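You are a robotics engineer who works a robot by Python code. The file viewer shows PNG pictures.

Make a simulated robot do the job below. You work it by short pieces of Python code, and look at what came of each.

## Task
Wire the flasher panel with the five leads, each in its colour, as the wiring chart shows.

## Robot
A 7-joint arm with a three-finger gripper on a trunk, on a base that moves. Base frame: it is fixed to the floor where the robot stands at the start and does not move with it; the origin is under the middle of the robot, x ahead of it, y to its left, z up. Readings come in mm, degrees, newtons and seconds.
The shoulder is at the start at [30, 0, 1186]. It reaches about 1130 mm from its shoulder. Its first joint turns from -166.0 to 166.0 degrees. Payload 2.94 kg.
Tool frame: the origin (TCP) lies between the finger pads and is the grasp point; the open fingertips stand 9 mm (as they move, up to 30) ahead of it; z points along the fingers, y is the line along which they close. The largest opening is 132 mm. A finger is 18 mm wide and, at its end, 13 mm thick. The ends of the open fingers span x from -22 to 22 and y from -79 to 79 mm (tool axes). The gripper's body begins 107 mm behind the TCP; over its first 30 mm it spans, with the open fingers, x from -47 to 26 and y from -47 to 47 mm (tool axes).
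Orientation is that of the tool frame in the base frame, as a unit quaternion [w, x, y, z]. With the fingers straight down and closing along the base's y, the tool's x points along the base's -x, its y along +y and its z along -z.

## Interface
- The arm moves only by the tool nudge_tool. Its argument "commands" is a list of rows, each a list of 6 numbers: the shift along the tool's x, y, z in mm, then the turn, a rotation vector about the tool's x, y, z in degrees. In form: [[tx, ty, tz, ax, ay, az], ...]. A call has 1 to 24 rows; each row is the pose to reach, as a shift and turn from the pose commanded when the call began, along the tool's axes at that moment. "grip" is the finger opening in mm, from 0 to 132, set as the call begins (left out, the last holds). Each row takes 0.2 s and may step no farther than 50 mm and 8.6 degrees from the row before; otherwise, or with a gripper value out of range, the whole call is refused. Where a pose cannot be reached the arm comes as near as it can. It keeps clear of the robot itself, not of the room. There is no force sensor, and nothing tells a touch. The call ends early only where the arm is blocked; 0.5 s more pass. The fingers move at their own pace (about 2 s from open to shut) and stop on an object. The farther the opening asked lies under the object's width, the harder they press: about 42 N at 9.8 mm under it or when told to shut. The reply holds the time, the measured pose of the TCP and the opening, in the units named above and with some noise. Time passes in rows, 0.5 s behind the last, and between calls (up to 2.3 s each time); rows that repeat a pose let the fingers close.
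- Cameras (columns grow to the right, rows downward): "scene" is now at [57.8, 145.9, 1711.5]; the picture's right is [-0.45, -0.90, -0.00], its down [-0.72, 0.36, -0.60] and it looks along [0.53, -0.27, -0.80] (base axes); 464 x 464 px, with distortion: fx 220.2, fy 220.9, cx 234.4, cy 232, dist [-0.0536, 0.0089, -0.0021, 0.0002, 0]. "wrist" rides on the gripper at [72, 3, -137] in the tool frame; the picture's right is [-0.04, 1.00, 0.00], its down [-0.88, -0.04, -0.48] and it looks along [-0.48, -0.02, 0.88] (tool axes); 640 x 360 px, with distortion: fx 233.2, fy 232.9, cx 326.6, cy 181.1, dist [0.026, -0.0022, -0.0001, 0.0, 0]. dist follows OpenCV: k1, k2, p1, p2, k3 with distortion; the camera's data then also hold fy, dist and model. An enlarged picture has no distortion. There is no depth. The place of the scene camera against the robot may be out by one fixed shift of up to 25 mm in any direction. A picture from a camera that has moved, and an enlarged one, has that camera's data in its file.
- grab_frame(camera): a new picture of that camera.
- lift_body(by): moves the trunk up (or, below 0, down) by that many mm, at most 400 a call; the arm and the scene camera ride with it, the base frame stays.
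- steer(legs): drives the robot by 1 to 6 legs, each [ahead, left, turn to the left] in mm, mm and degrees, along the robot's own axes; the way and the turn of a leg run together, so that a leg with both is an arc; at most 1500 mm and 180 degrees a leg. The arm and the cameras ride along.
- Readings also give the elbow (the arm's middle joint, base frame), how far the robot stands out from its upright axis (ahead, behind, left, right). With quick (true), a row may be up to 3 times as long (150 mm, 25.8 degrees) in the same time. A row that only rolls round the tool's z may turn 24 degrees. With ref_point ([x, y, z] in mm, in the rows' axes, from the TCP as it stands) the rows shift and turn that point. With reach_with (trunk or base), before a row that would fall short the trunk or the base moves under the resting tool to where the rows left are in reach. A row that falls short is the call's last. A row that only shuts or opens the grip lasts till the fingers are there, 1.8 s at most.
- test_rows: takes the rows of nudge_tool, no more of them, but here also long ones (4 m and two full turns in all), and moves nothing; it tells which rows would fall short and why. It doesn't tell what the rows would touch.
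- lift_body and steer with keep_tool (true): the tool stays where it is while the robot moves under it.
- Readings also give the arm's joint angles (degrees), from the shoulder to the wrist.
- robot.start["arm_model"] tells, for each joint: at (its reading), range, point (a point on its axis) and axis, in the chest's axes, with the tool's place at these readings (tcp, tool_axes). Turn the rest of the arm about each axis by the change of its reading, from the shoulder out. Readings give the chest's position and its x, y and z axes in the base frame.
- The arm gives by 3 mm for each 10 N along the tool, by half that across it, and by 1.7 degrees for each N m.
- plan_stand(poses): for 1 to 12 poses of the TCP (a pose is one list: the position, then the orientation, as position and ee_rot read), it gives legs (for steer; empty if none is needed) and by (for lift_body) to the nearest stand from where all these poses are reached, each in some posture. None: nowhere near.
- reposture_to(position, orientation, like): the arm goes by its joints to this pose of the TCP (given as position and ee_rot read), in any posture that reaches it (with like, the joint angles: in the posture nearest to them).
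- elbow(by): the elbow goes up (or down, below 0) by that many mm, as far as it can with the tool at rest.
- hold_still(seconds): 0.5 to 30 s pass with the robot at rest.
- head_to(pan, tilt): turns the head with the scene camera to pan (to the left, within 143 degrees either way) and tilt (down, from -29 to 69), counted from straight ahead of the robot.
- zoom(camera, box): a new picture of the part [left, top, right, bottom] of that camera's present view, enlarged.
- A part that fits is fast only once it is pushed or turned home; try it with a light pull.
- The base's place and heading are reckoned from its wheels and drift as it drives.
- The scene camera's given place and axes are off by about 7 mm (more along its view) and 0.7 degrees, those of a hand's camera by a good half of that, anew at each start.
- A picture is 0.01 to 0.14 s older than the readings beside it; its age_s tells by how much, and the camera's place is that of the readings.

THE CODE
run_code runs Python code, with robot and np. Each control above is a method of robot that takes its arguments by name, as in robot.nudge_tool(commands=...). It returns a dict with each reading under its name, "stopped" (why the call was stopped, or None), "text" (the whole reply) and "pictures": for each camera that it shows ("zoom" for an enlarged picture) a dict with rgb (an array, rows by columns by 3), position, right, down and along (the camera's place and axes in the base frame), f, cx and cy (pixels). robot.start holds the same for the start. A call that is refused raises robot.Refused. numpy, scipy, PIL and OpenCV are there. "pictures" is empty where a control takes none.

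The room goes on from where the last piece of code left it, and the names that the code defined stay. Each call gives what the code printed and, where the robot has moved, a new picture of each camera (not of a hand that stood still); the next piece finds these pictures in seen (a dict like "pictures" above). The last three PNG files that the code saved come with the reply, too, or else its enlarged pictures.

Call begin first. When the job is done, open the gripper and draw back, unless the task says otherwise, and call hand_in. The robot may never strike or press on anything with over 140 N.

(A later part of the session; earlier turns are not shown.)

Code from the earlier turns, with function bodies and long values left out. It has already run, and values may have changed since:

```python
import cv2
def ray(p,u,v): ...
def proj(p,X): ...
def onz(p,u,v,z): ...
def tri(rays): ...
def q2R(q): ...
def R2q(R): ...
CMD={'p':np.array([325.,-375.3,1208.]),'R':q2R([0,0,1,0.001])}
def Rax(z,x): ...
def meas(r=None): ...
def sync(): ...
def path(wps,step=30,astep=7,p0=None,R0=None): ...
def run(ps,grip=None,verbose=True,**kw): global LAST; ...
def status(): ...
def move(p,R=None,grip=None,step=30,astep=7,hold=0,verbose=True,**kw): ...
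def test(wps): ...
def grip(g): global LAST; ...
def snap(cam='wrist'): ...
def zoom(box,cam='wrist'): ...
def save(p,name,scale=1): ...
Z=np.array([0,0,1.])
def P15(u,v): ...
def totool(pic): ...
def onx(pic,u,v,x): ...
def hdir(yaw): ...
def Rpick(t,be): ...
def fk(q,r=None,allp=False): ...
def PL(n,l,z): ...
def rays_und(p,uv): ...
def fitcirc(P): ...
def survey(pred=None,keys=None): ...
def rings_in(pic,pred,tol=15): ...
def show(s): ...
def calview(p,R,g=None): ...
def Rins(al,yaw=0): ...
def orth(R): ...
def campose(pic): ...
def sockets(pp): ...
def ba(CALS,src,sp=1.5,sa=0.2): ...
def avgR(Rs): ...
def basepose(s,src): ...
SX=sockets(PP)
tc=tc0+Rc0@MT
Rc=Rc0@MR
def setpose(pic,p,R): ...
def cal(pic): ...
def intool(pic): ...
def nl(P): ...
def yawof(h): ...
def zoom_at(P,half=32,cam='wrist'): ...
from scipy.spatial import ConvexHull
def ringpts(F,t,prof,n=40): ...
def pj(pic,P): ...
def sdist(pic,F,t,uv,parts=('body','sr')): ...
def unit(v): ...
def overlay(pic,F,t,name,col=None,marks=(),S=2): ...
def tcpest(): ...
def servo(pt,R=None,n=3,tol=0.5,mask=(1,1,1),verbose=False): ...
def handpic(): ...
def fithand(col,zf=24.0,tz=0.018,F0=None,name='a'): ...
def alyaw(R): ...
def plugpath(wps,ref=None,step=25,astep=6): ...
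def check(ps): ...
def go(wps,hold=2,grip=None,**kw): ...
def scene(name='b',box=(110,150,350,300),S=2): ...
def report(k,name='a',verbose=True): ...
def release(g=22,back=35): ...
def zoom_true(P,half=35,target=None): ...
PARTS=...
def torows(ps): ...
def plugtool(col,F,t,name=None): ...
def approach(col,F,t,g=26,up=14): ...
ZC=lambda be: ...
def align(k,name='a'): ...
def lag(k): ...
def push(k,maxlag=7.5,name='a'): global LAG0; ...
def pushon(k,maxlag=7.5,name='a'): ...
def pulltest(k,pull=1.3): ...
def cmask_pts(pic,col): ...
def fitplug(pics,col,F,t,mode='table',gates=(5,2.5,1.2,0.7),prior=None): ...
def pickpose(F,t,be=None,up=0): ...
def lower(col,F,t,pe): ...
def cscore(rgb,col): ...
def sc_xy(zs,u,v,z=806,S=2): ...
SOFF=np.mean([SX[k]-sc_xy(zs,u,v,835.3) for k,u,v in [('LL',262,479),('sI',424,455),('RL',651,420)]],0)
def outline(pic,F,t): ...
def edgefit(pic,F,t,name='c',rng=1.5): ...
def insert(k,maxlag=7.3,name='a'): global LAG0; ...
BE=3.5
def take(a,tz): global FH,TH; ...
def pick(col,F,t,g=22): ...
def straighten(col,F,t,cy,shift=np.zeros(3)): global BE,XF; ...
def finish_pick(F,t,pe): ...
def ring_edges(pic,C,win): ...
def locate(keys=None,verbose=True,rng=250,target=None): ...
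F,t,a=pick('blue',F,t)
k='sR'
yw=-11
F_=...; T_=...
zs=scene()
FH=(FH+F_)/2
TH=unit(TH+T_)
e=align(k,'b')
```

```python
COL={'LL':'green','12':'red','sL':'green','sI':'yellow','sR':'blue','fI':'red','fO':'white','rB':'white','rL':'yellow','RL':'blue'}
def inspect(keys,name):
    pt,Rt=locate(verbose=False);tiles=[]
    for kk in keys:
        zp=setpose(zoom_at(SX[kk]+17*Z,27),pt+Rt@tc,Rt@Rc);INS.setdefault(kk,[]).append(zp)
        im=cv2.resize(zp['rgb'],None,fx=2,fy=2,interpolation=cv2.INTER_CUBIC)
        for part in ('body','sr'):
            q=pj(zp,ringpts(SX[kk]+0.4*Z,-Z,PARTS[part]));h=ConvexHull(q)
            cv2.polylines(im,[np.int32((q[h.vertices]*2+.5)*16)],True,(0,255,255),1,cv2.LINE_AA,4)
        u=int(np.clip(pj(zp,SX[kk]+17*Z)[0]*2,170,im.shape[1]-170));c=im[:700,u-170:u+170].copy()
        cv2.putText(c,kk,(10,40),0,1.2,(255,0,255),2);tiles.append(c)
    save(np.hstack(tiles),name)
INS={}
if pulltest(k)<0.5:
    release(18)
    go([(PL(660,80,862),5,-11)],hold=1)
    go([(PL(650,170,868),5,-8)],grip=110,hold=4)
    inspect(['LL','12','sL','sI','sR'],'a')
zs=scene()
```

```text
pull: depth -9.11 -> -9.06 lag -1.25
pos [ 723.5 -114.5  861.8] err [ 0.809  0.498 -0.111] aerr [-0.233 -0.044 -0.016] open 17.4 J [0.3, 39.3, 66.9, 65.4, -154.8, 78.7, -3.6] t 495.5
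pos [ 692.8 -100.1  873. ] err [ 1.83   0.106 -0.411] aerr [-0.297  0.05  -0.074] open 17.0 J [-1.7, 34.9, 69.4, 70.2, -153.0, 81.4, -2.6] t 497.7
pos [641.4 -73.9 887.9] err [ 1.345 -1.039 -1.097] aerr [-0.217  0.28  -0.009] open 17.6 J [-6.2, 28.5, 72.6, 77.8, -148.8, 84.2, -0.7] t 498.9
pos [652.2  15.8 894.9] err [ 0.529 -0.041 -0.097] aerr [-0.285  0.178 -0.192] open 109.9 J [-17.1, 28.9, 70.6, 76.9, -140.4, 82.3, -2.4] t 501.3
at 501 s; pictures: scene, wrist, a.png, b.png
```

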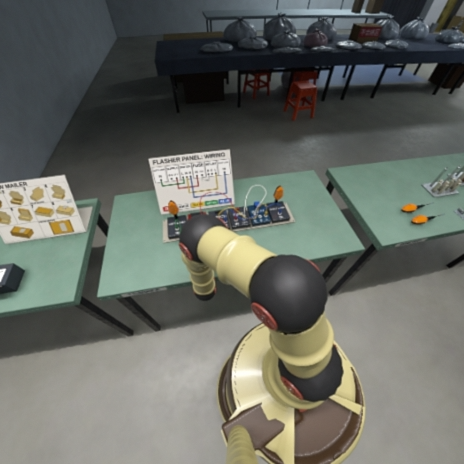

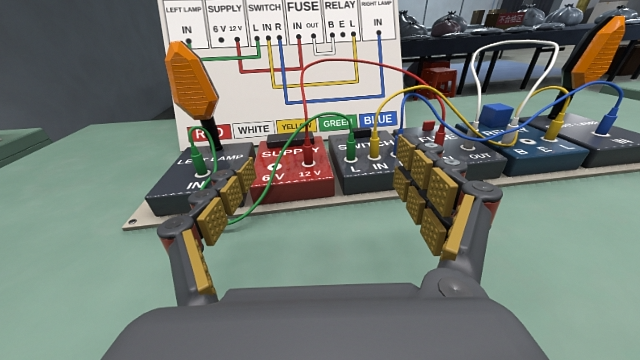

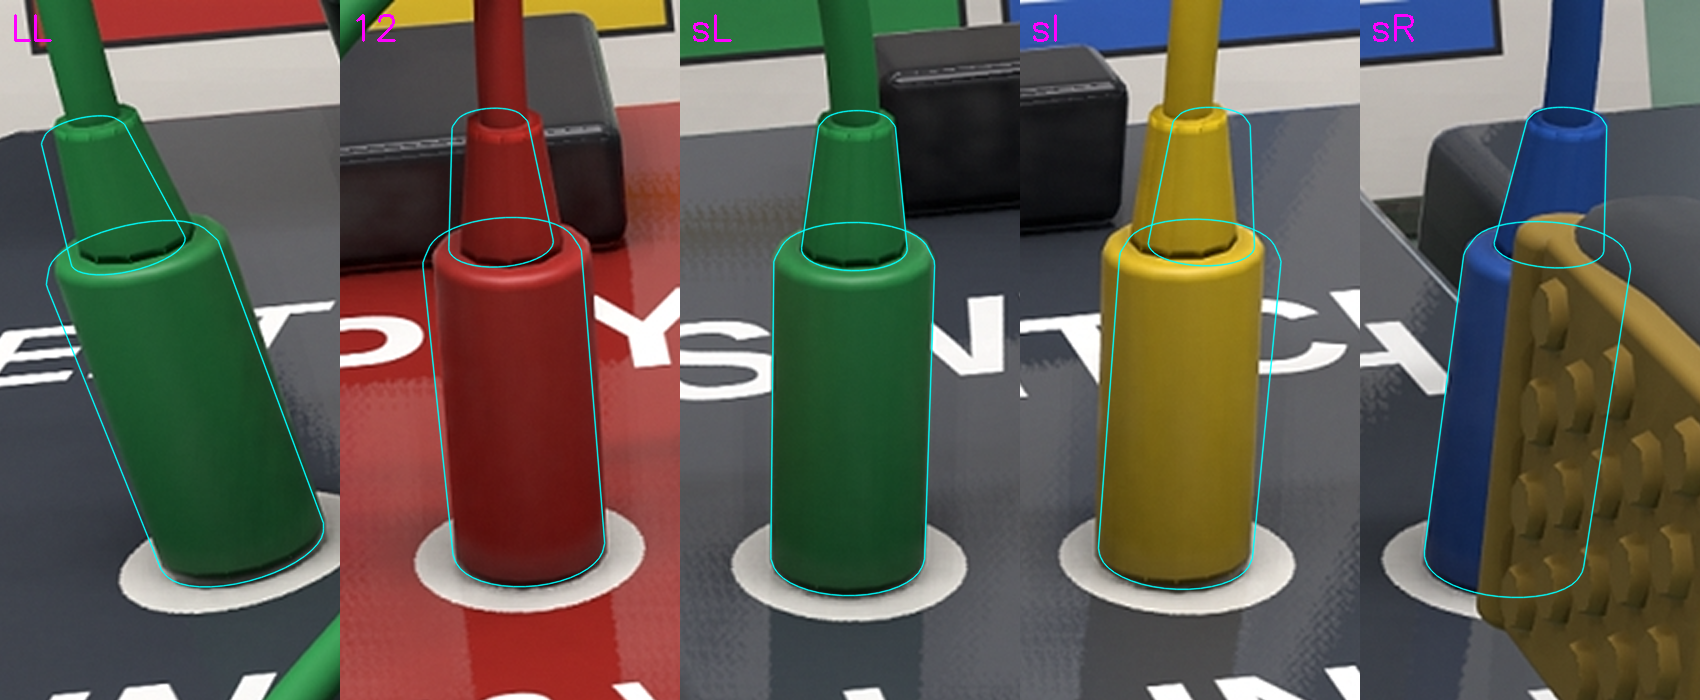

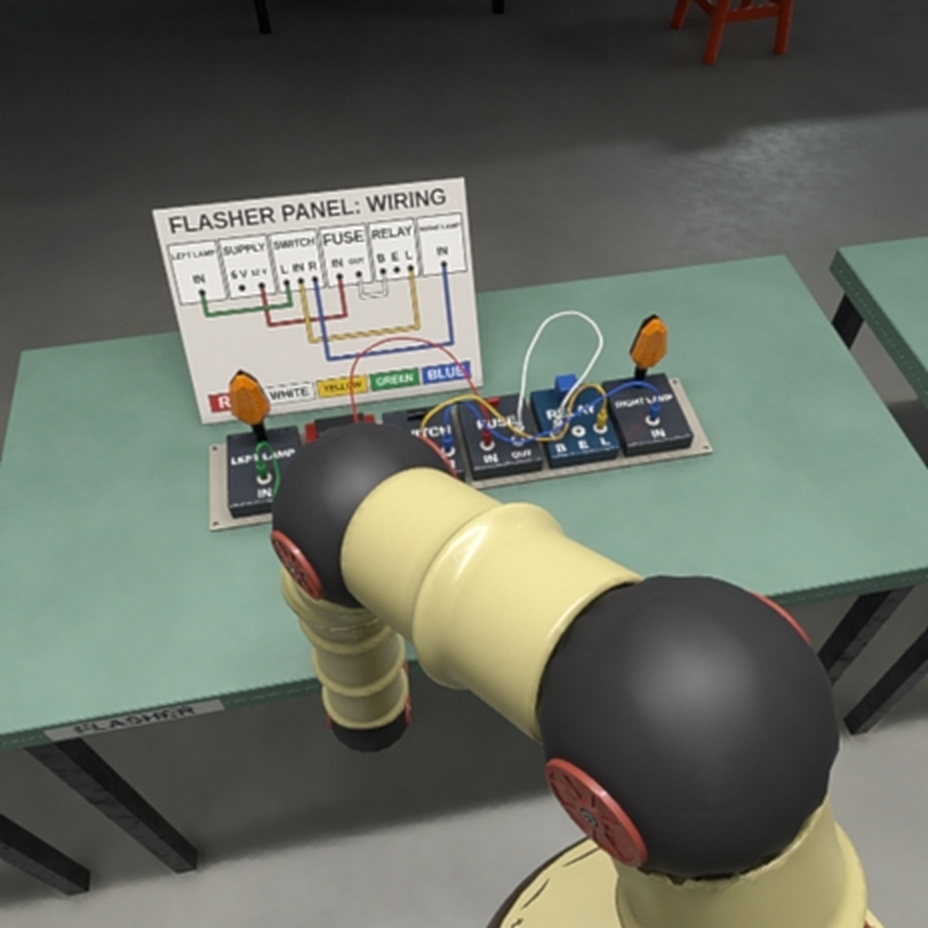

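```python
go([(PL(650,20,868),5,-22)],hold=3)
inspect(['sR','fI','fO'],'a')
go([(PL(650,-90,868),5,-35)],hold=3)
inspect(['fO','rB','rL','RL'],'b')
```

```text
pos [ 620.1 -125.7  895.3] err [ 2.149 -0.629  0.303] aerr [-0.231  0.106 -0.115] open 109.9 J [-4.6, 28.0, 71.6, 78.9, -139.3, 84.1, -1.0] t 503.3
pos [ 595.2 -230.8  896.6] err [ 0.537 -2.624  1.603] aerr [ 0.198  0.167 -0.103] open 109.9 J [4.2, 29.0, 70.0, 77.8, -134.9, 82.7, -2.0] t 505.7
at 506 s; pictures: scene, wrist, a.png, b.png
```

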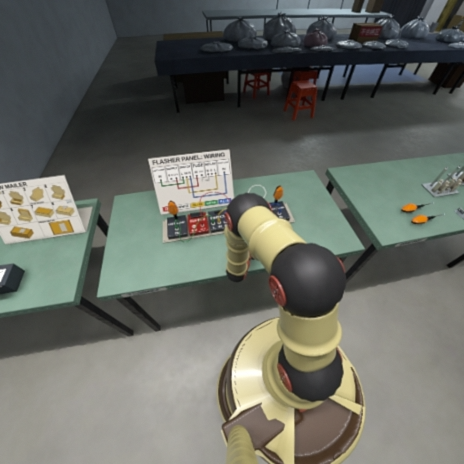

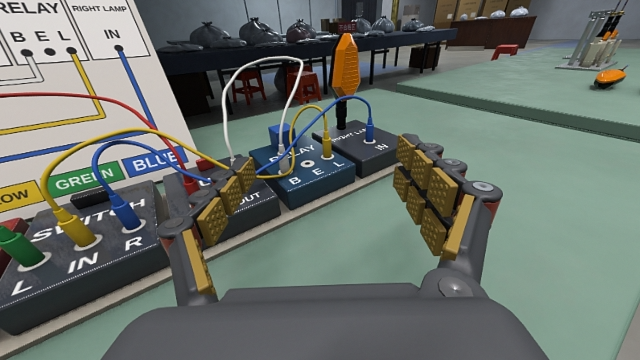

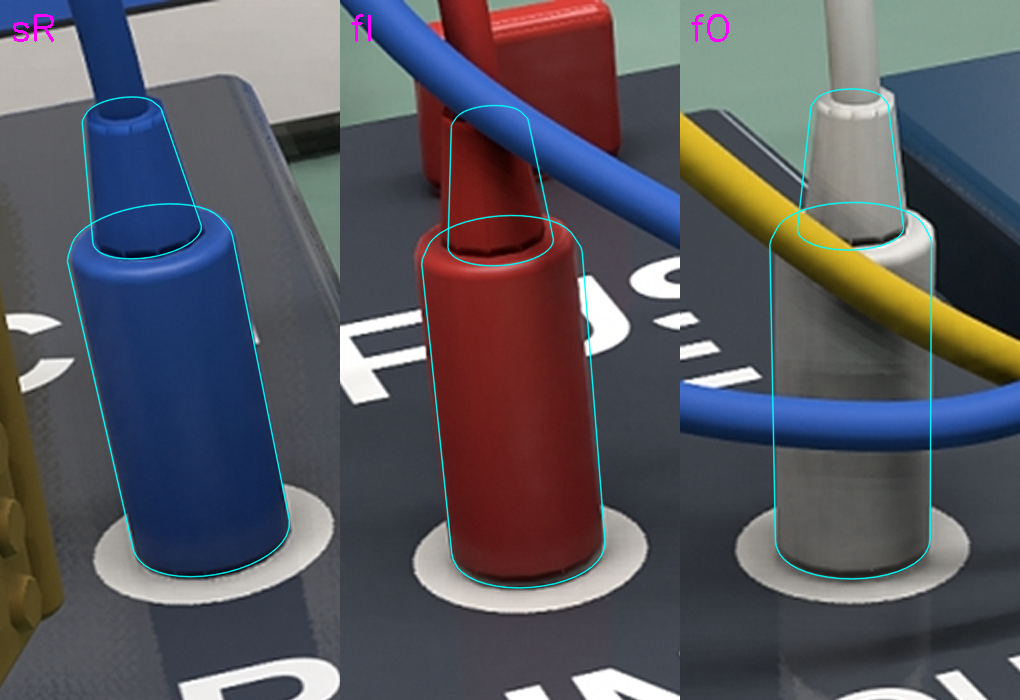

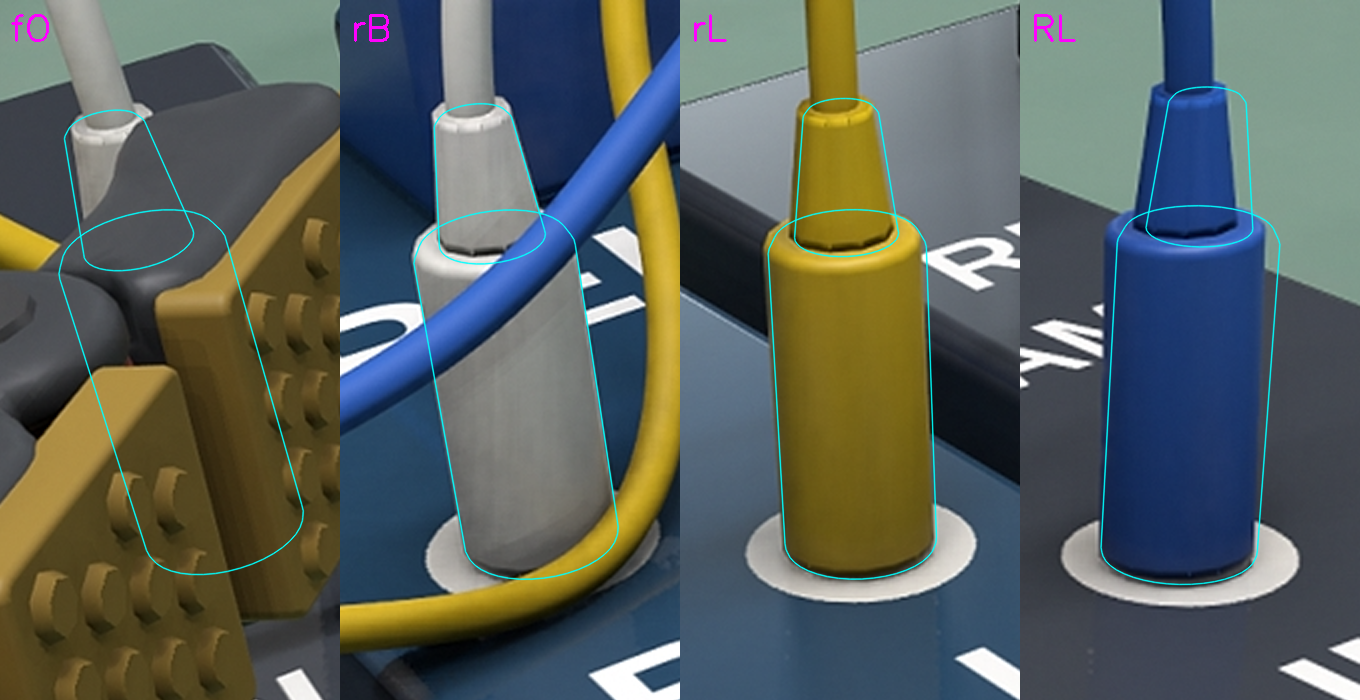

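```python
go([(PL(600,-70,900),10,-40),(PL(560,-80,1000),45,-65),(PL(520,-150,1100),90,-110),(PL(430,-300,1180),90,-170)],grip=132)
LAST=robot.hold_still(seconds=5);status()
zs=scene('a',(140,150,310,255),2)
zs=scene('b',(160,188,235,245),2)
zs=scene('c',(222,180,297,237),2)
```

```text
pos [ 321.8 -394.9 1204.9] err [ 2.089 -1.529  0.9  ] aerr [-0.233 -0.107 -0.128] open 132.0 J [53.7, -1.1, 18.6, 101.4, 0.0, 60.7, -49.6] t 513.8
pos [ 321.4 -394.9 1204.8] err [ 1.689 -1.529  0.8  ] aerr [-0.233 -0.107 -0.013] open 132.0 J [53.7, -1.1, 18.6, 101.4, -0.1, 60.7, -49.6] t 518.8
at 519 s; pictures: scene, wrist, a.png, b.png, c.png
```

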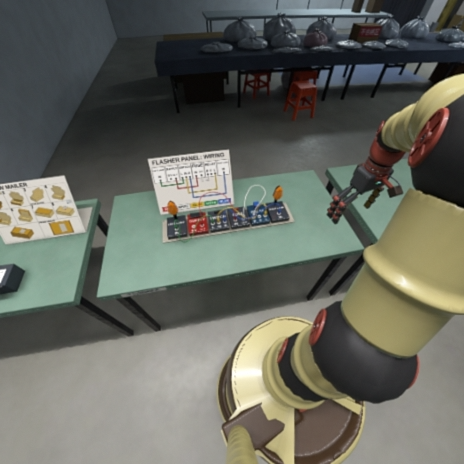

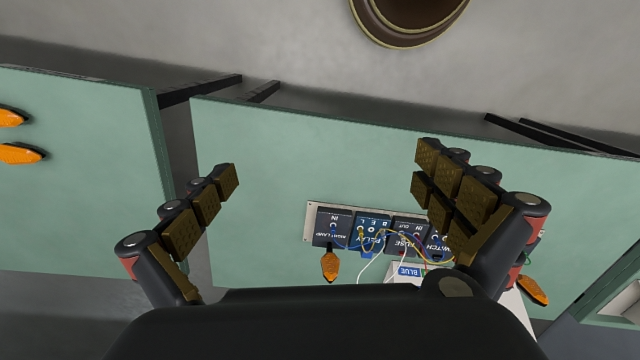

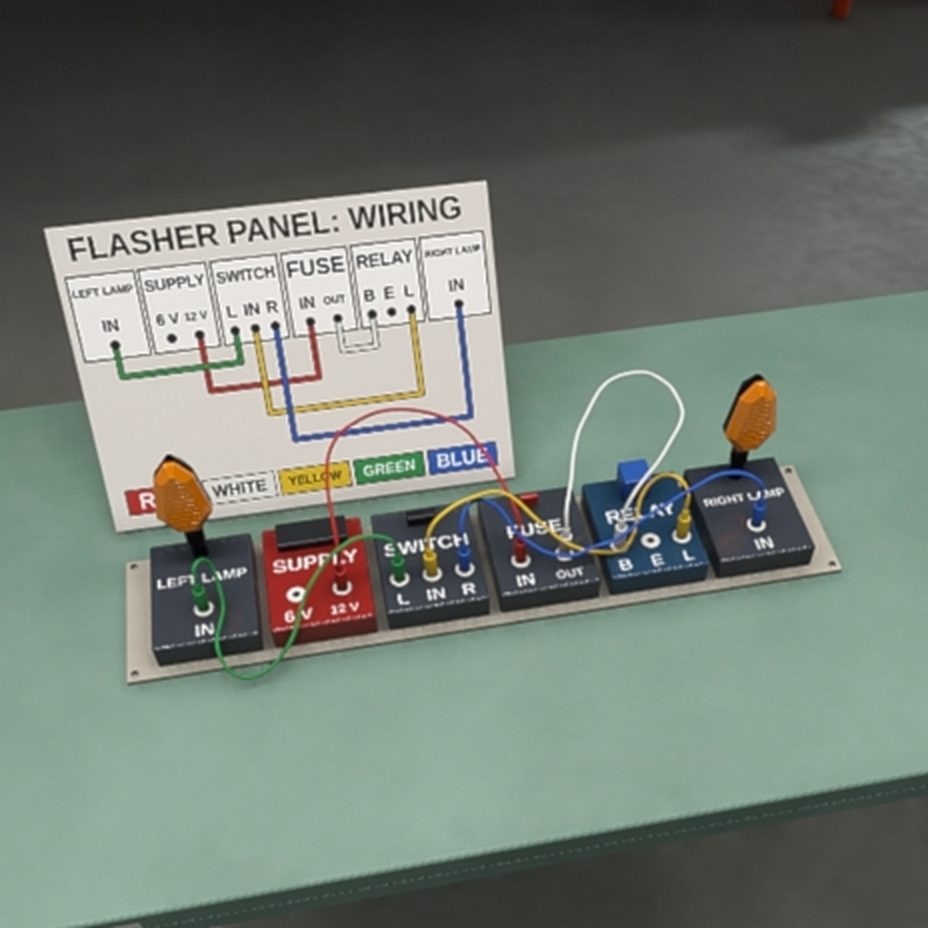

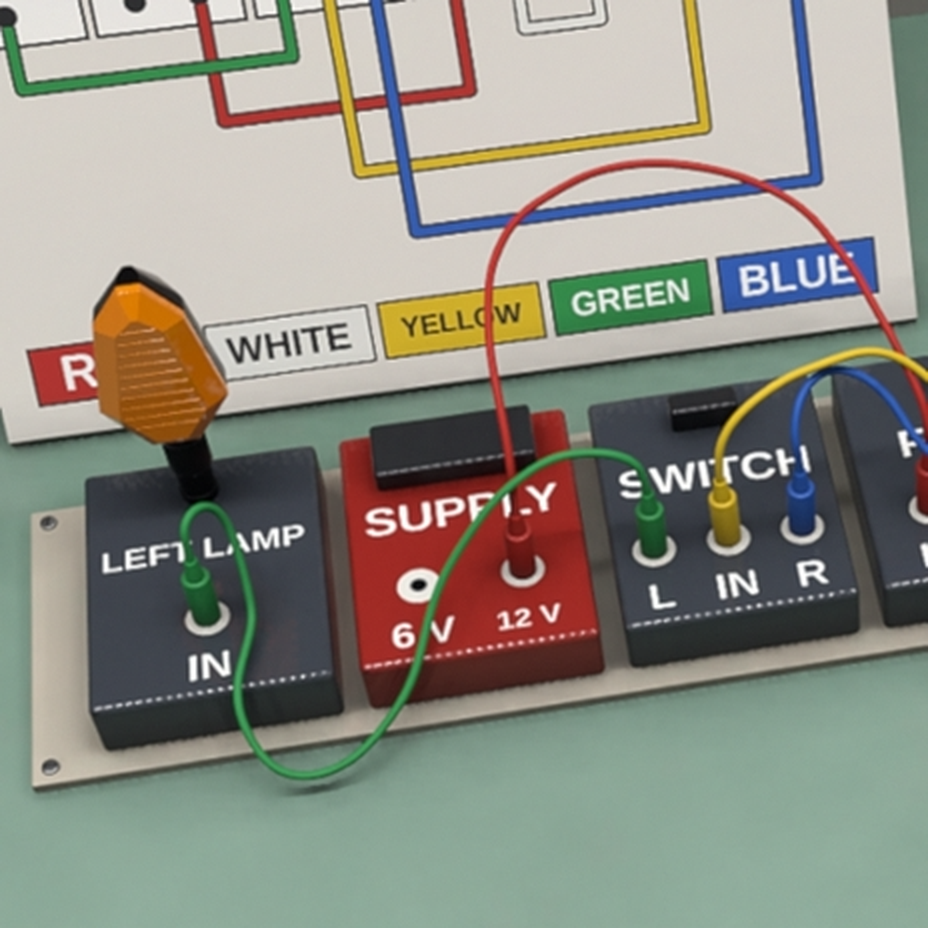

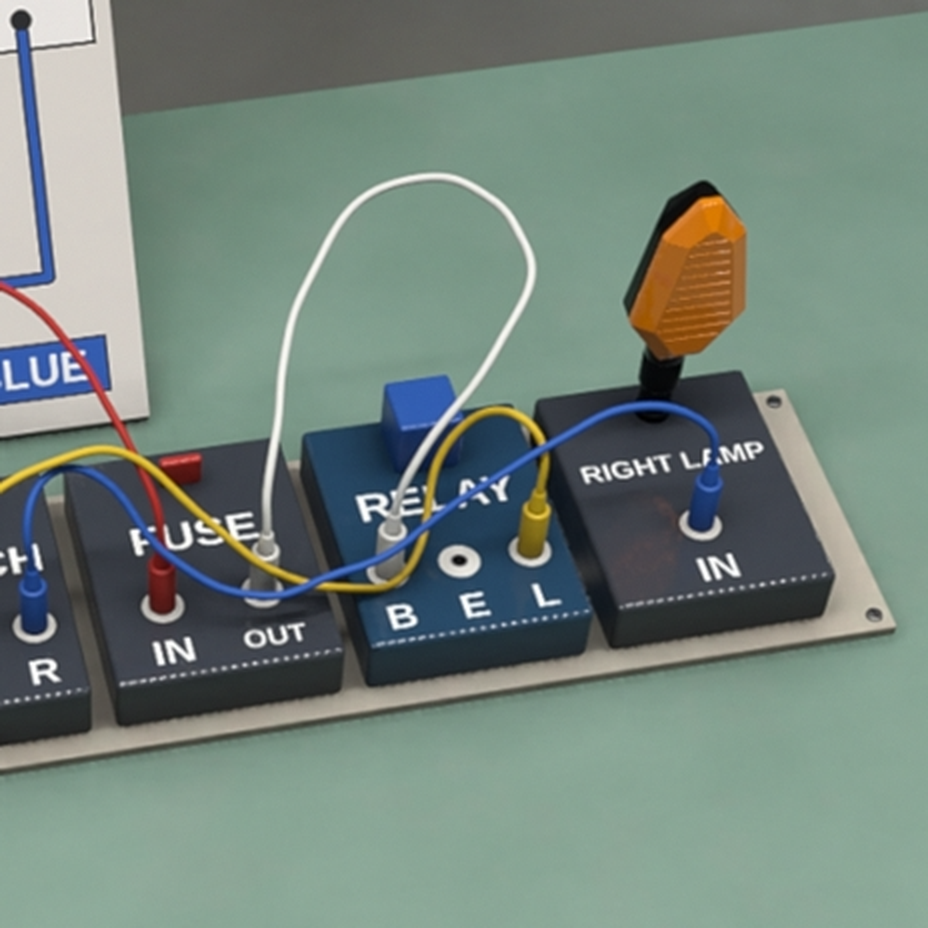

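Request:
hand_in()

```text
Handed in.
```

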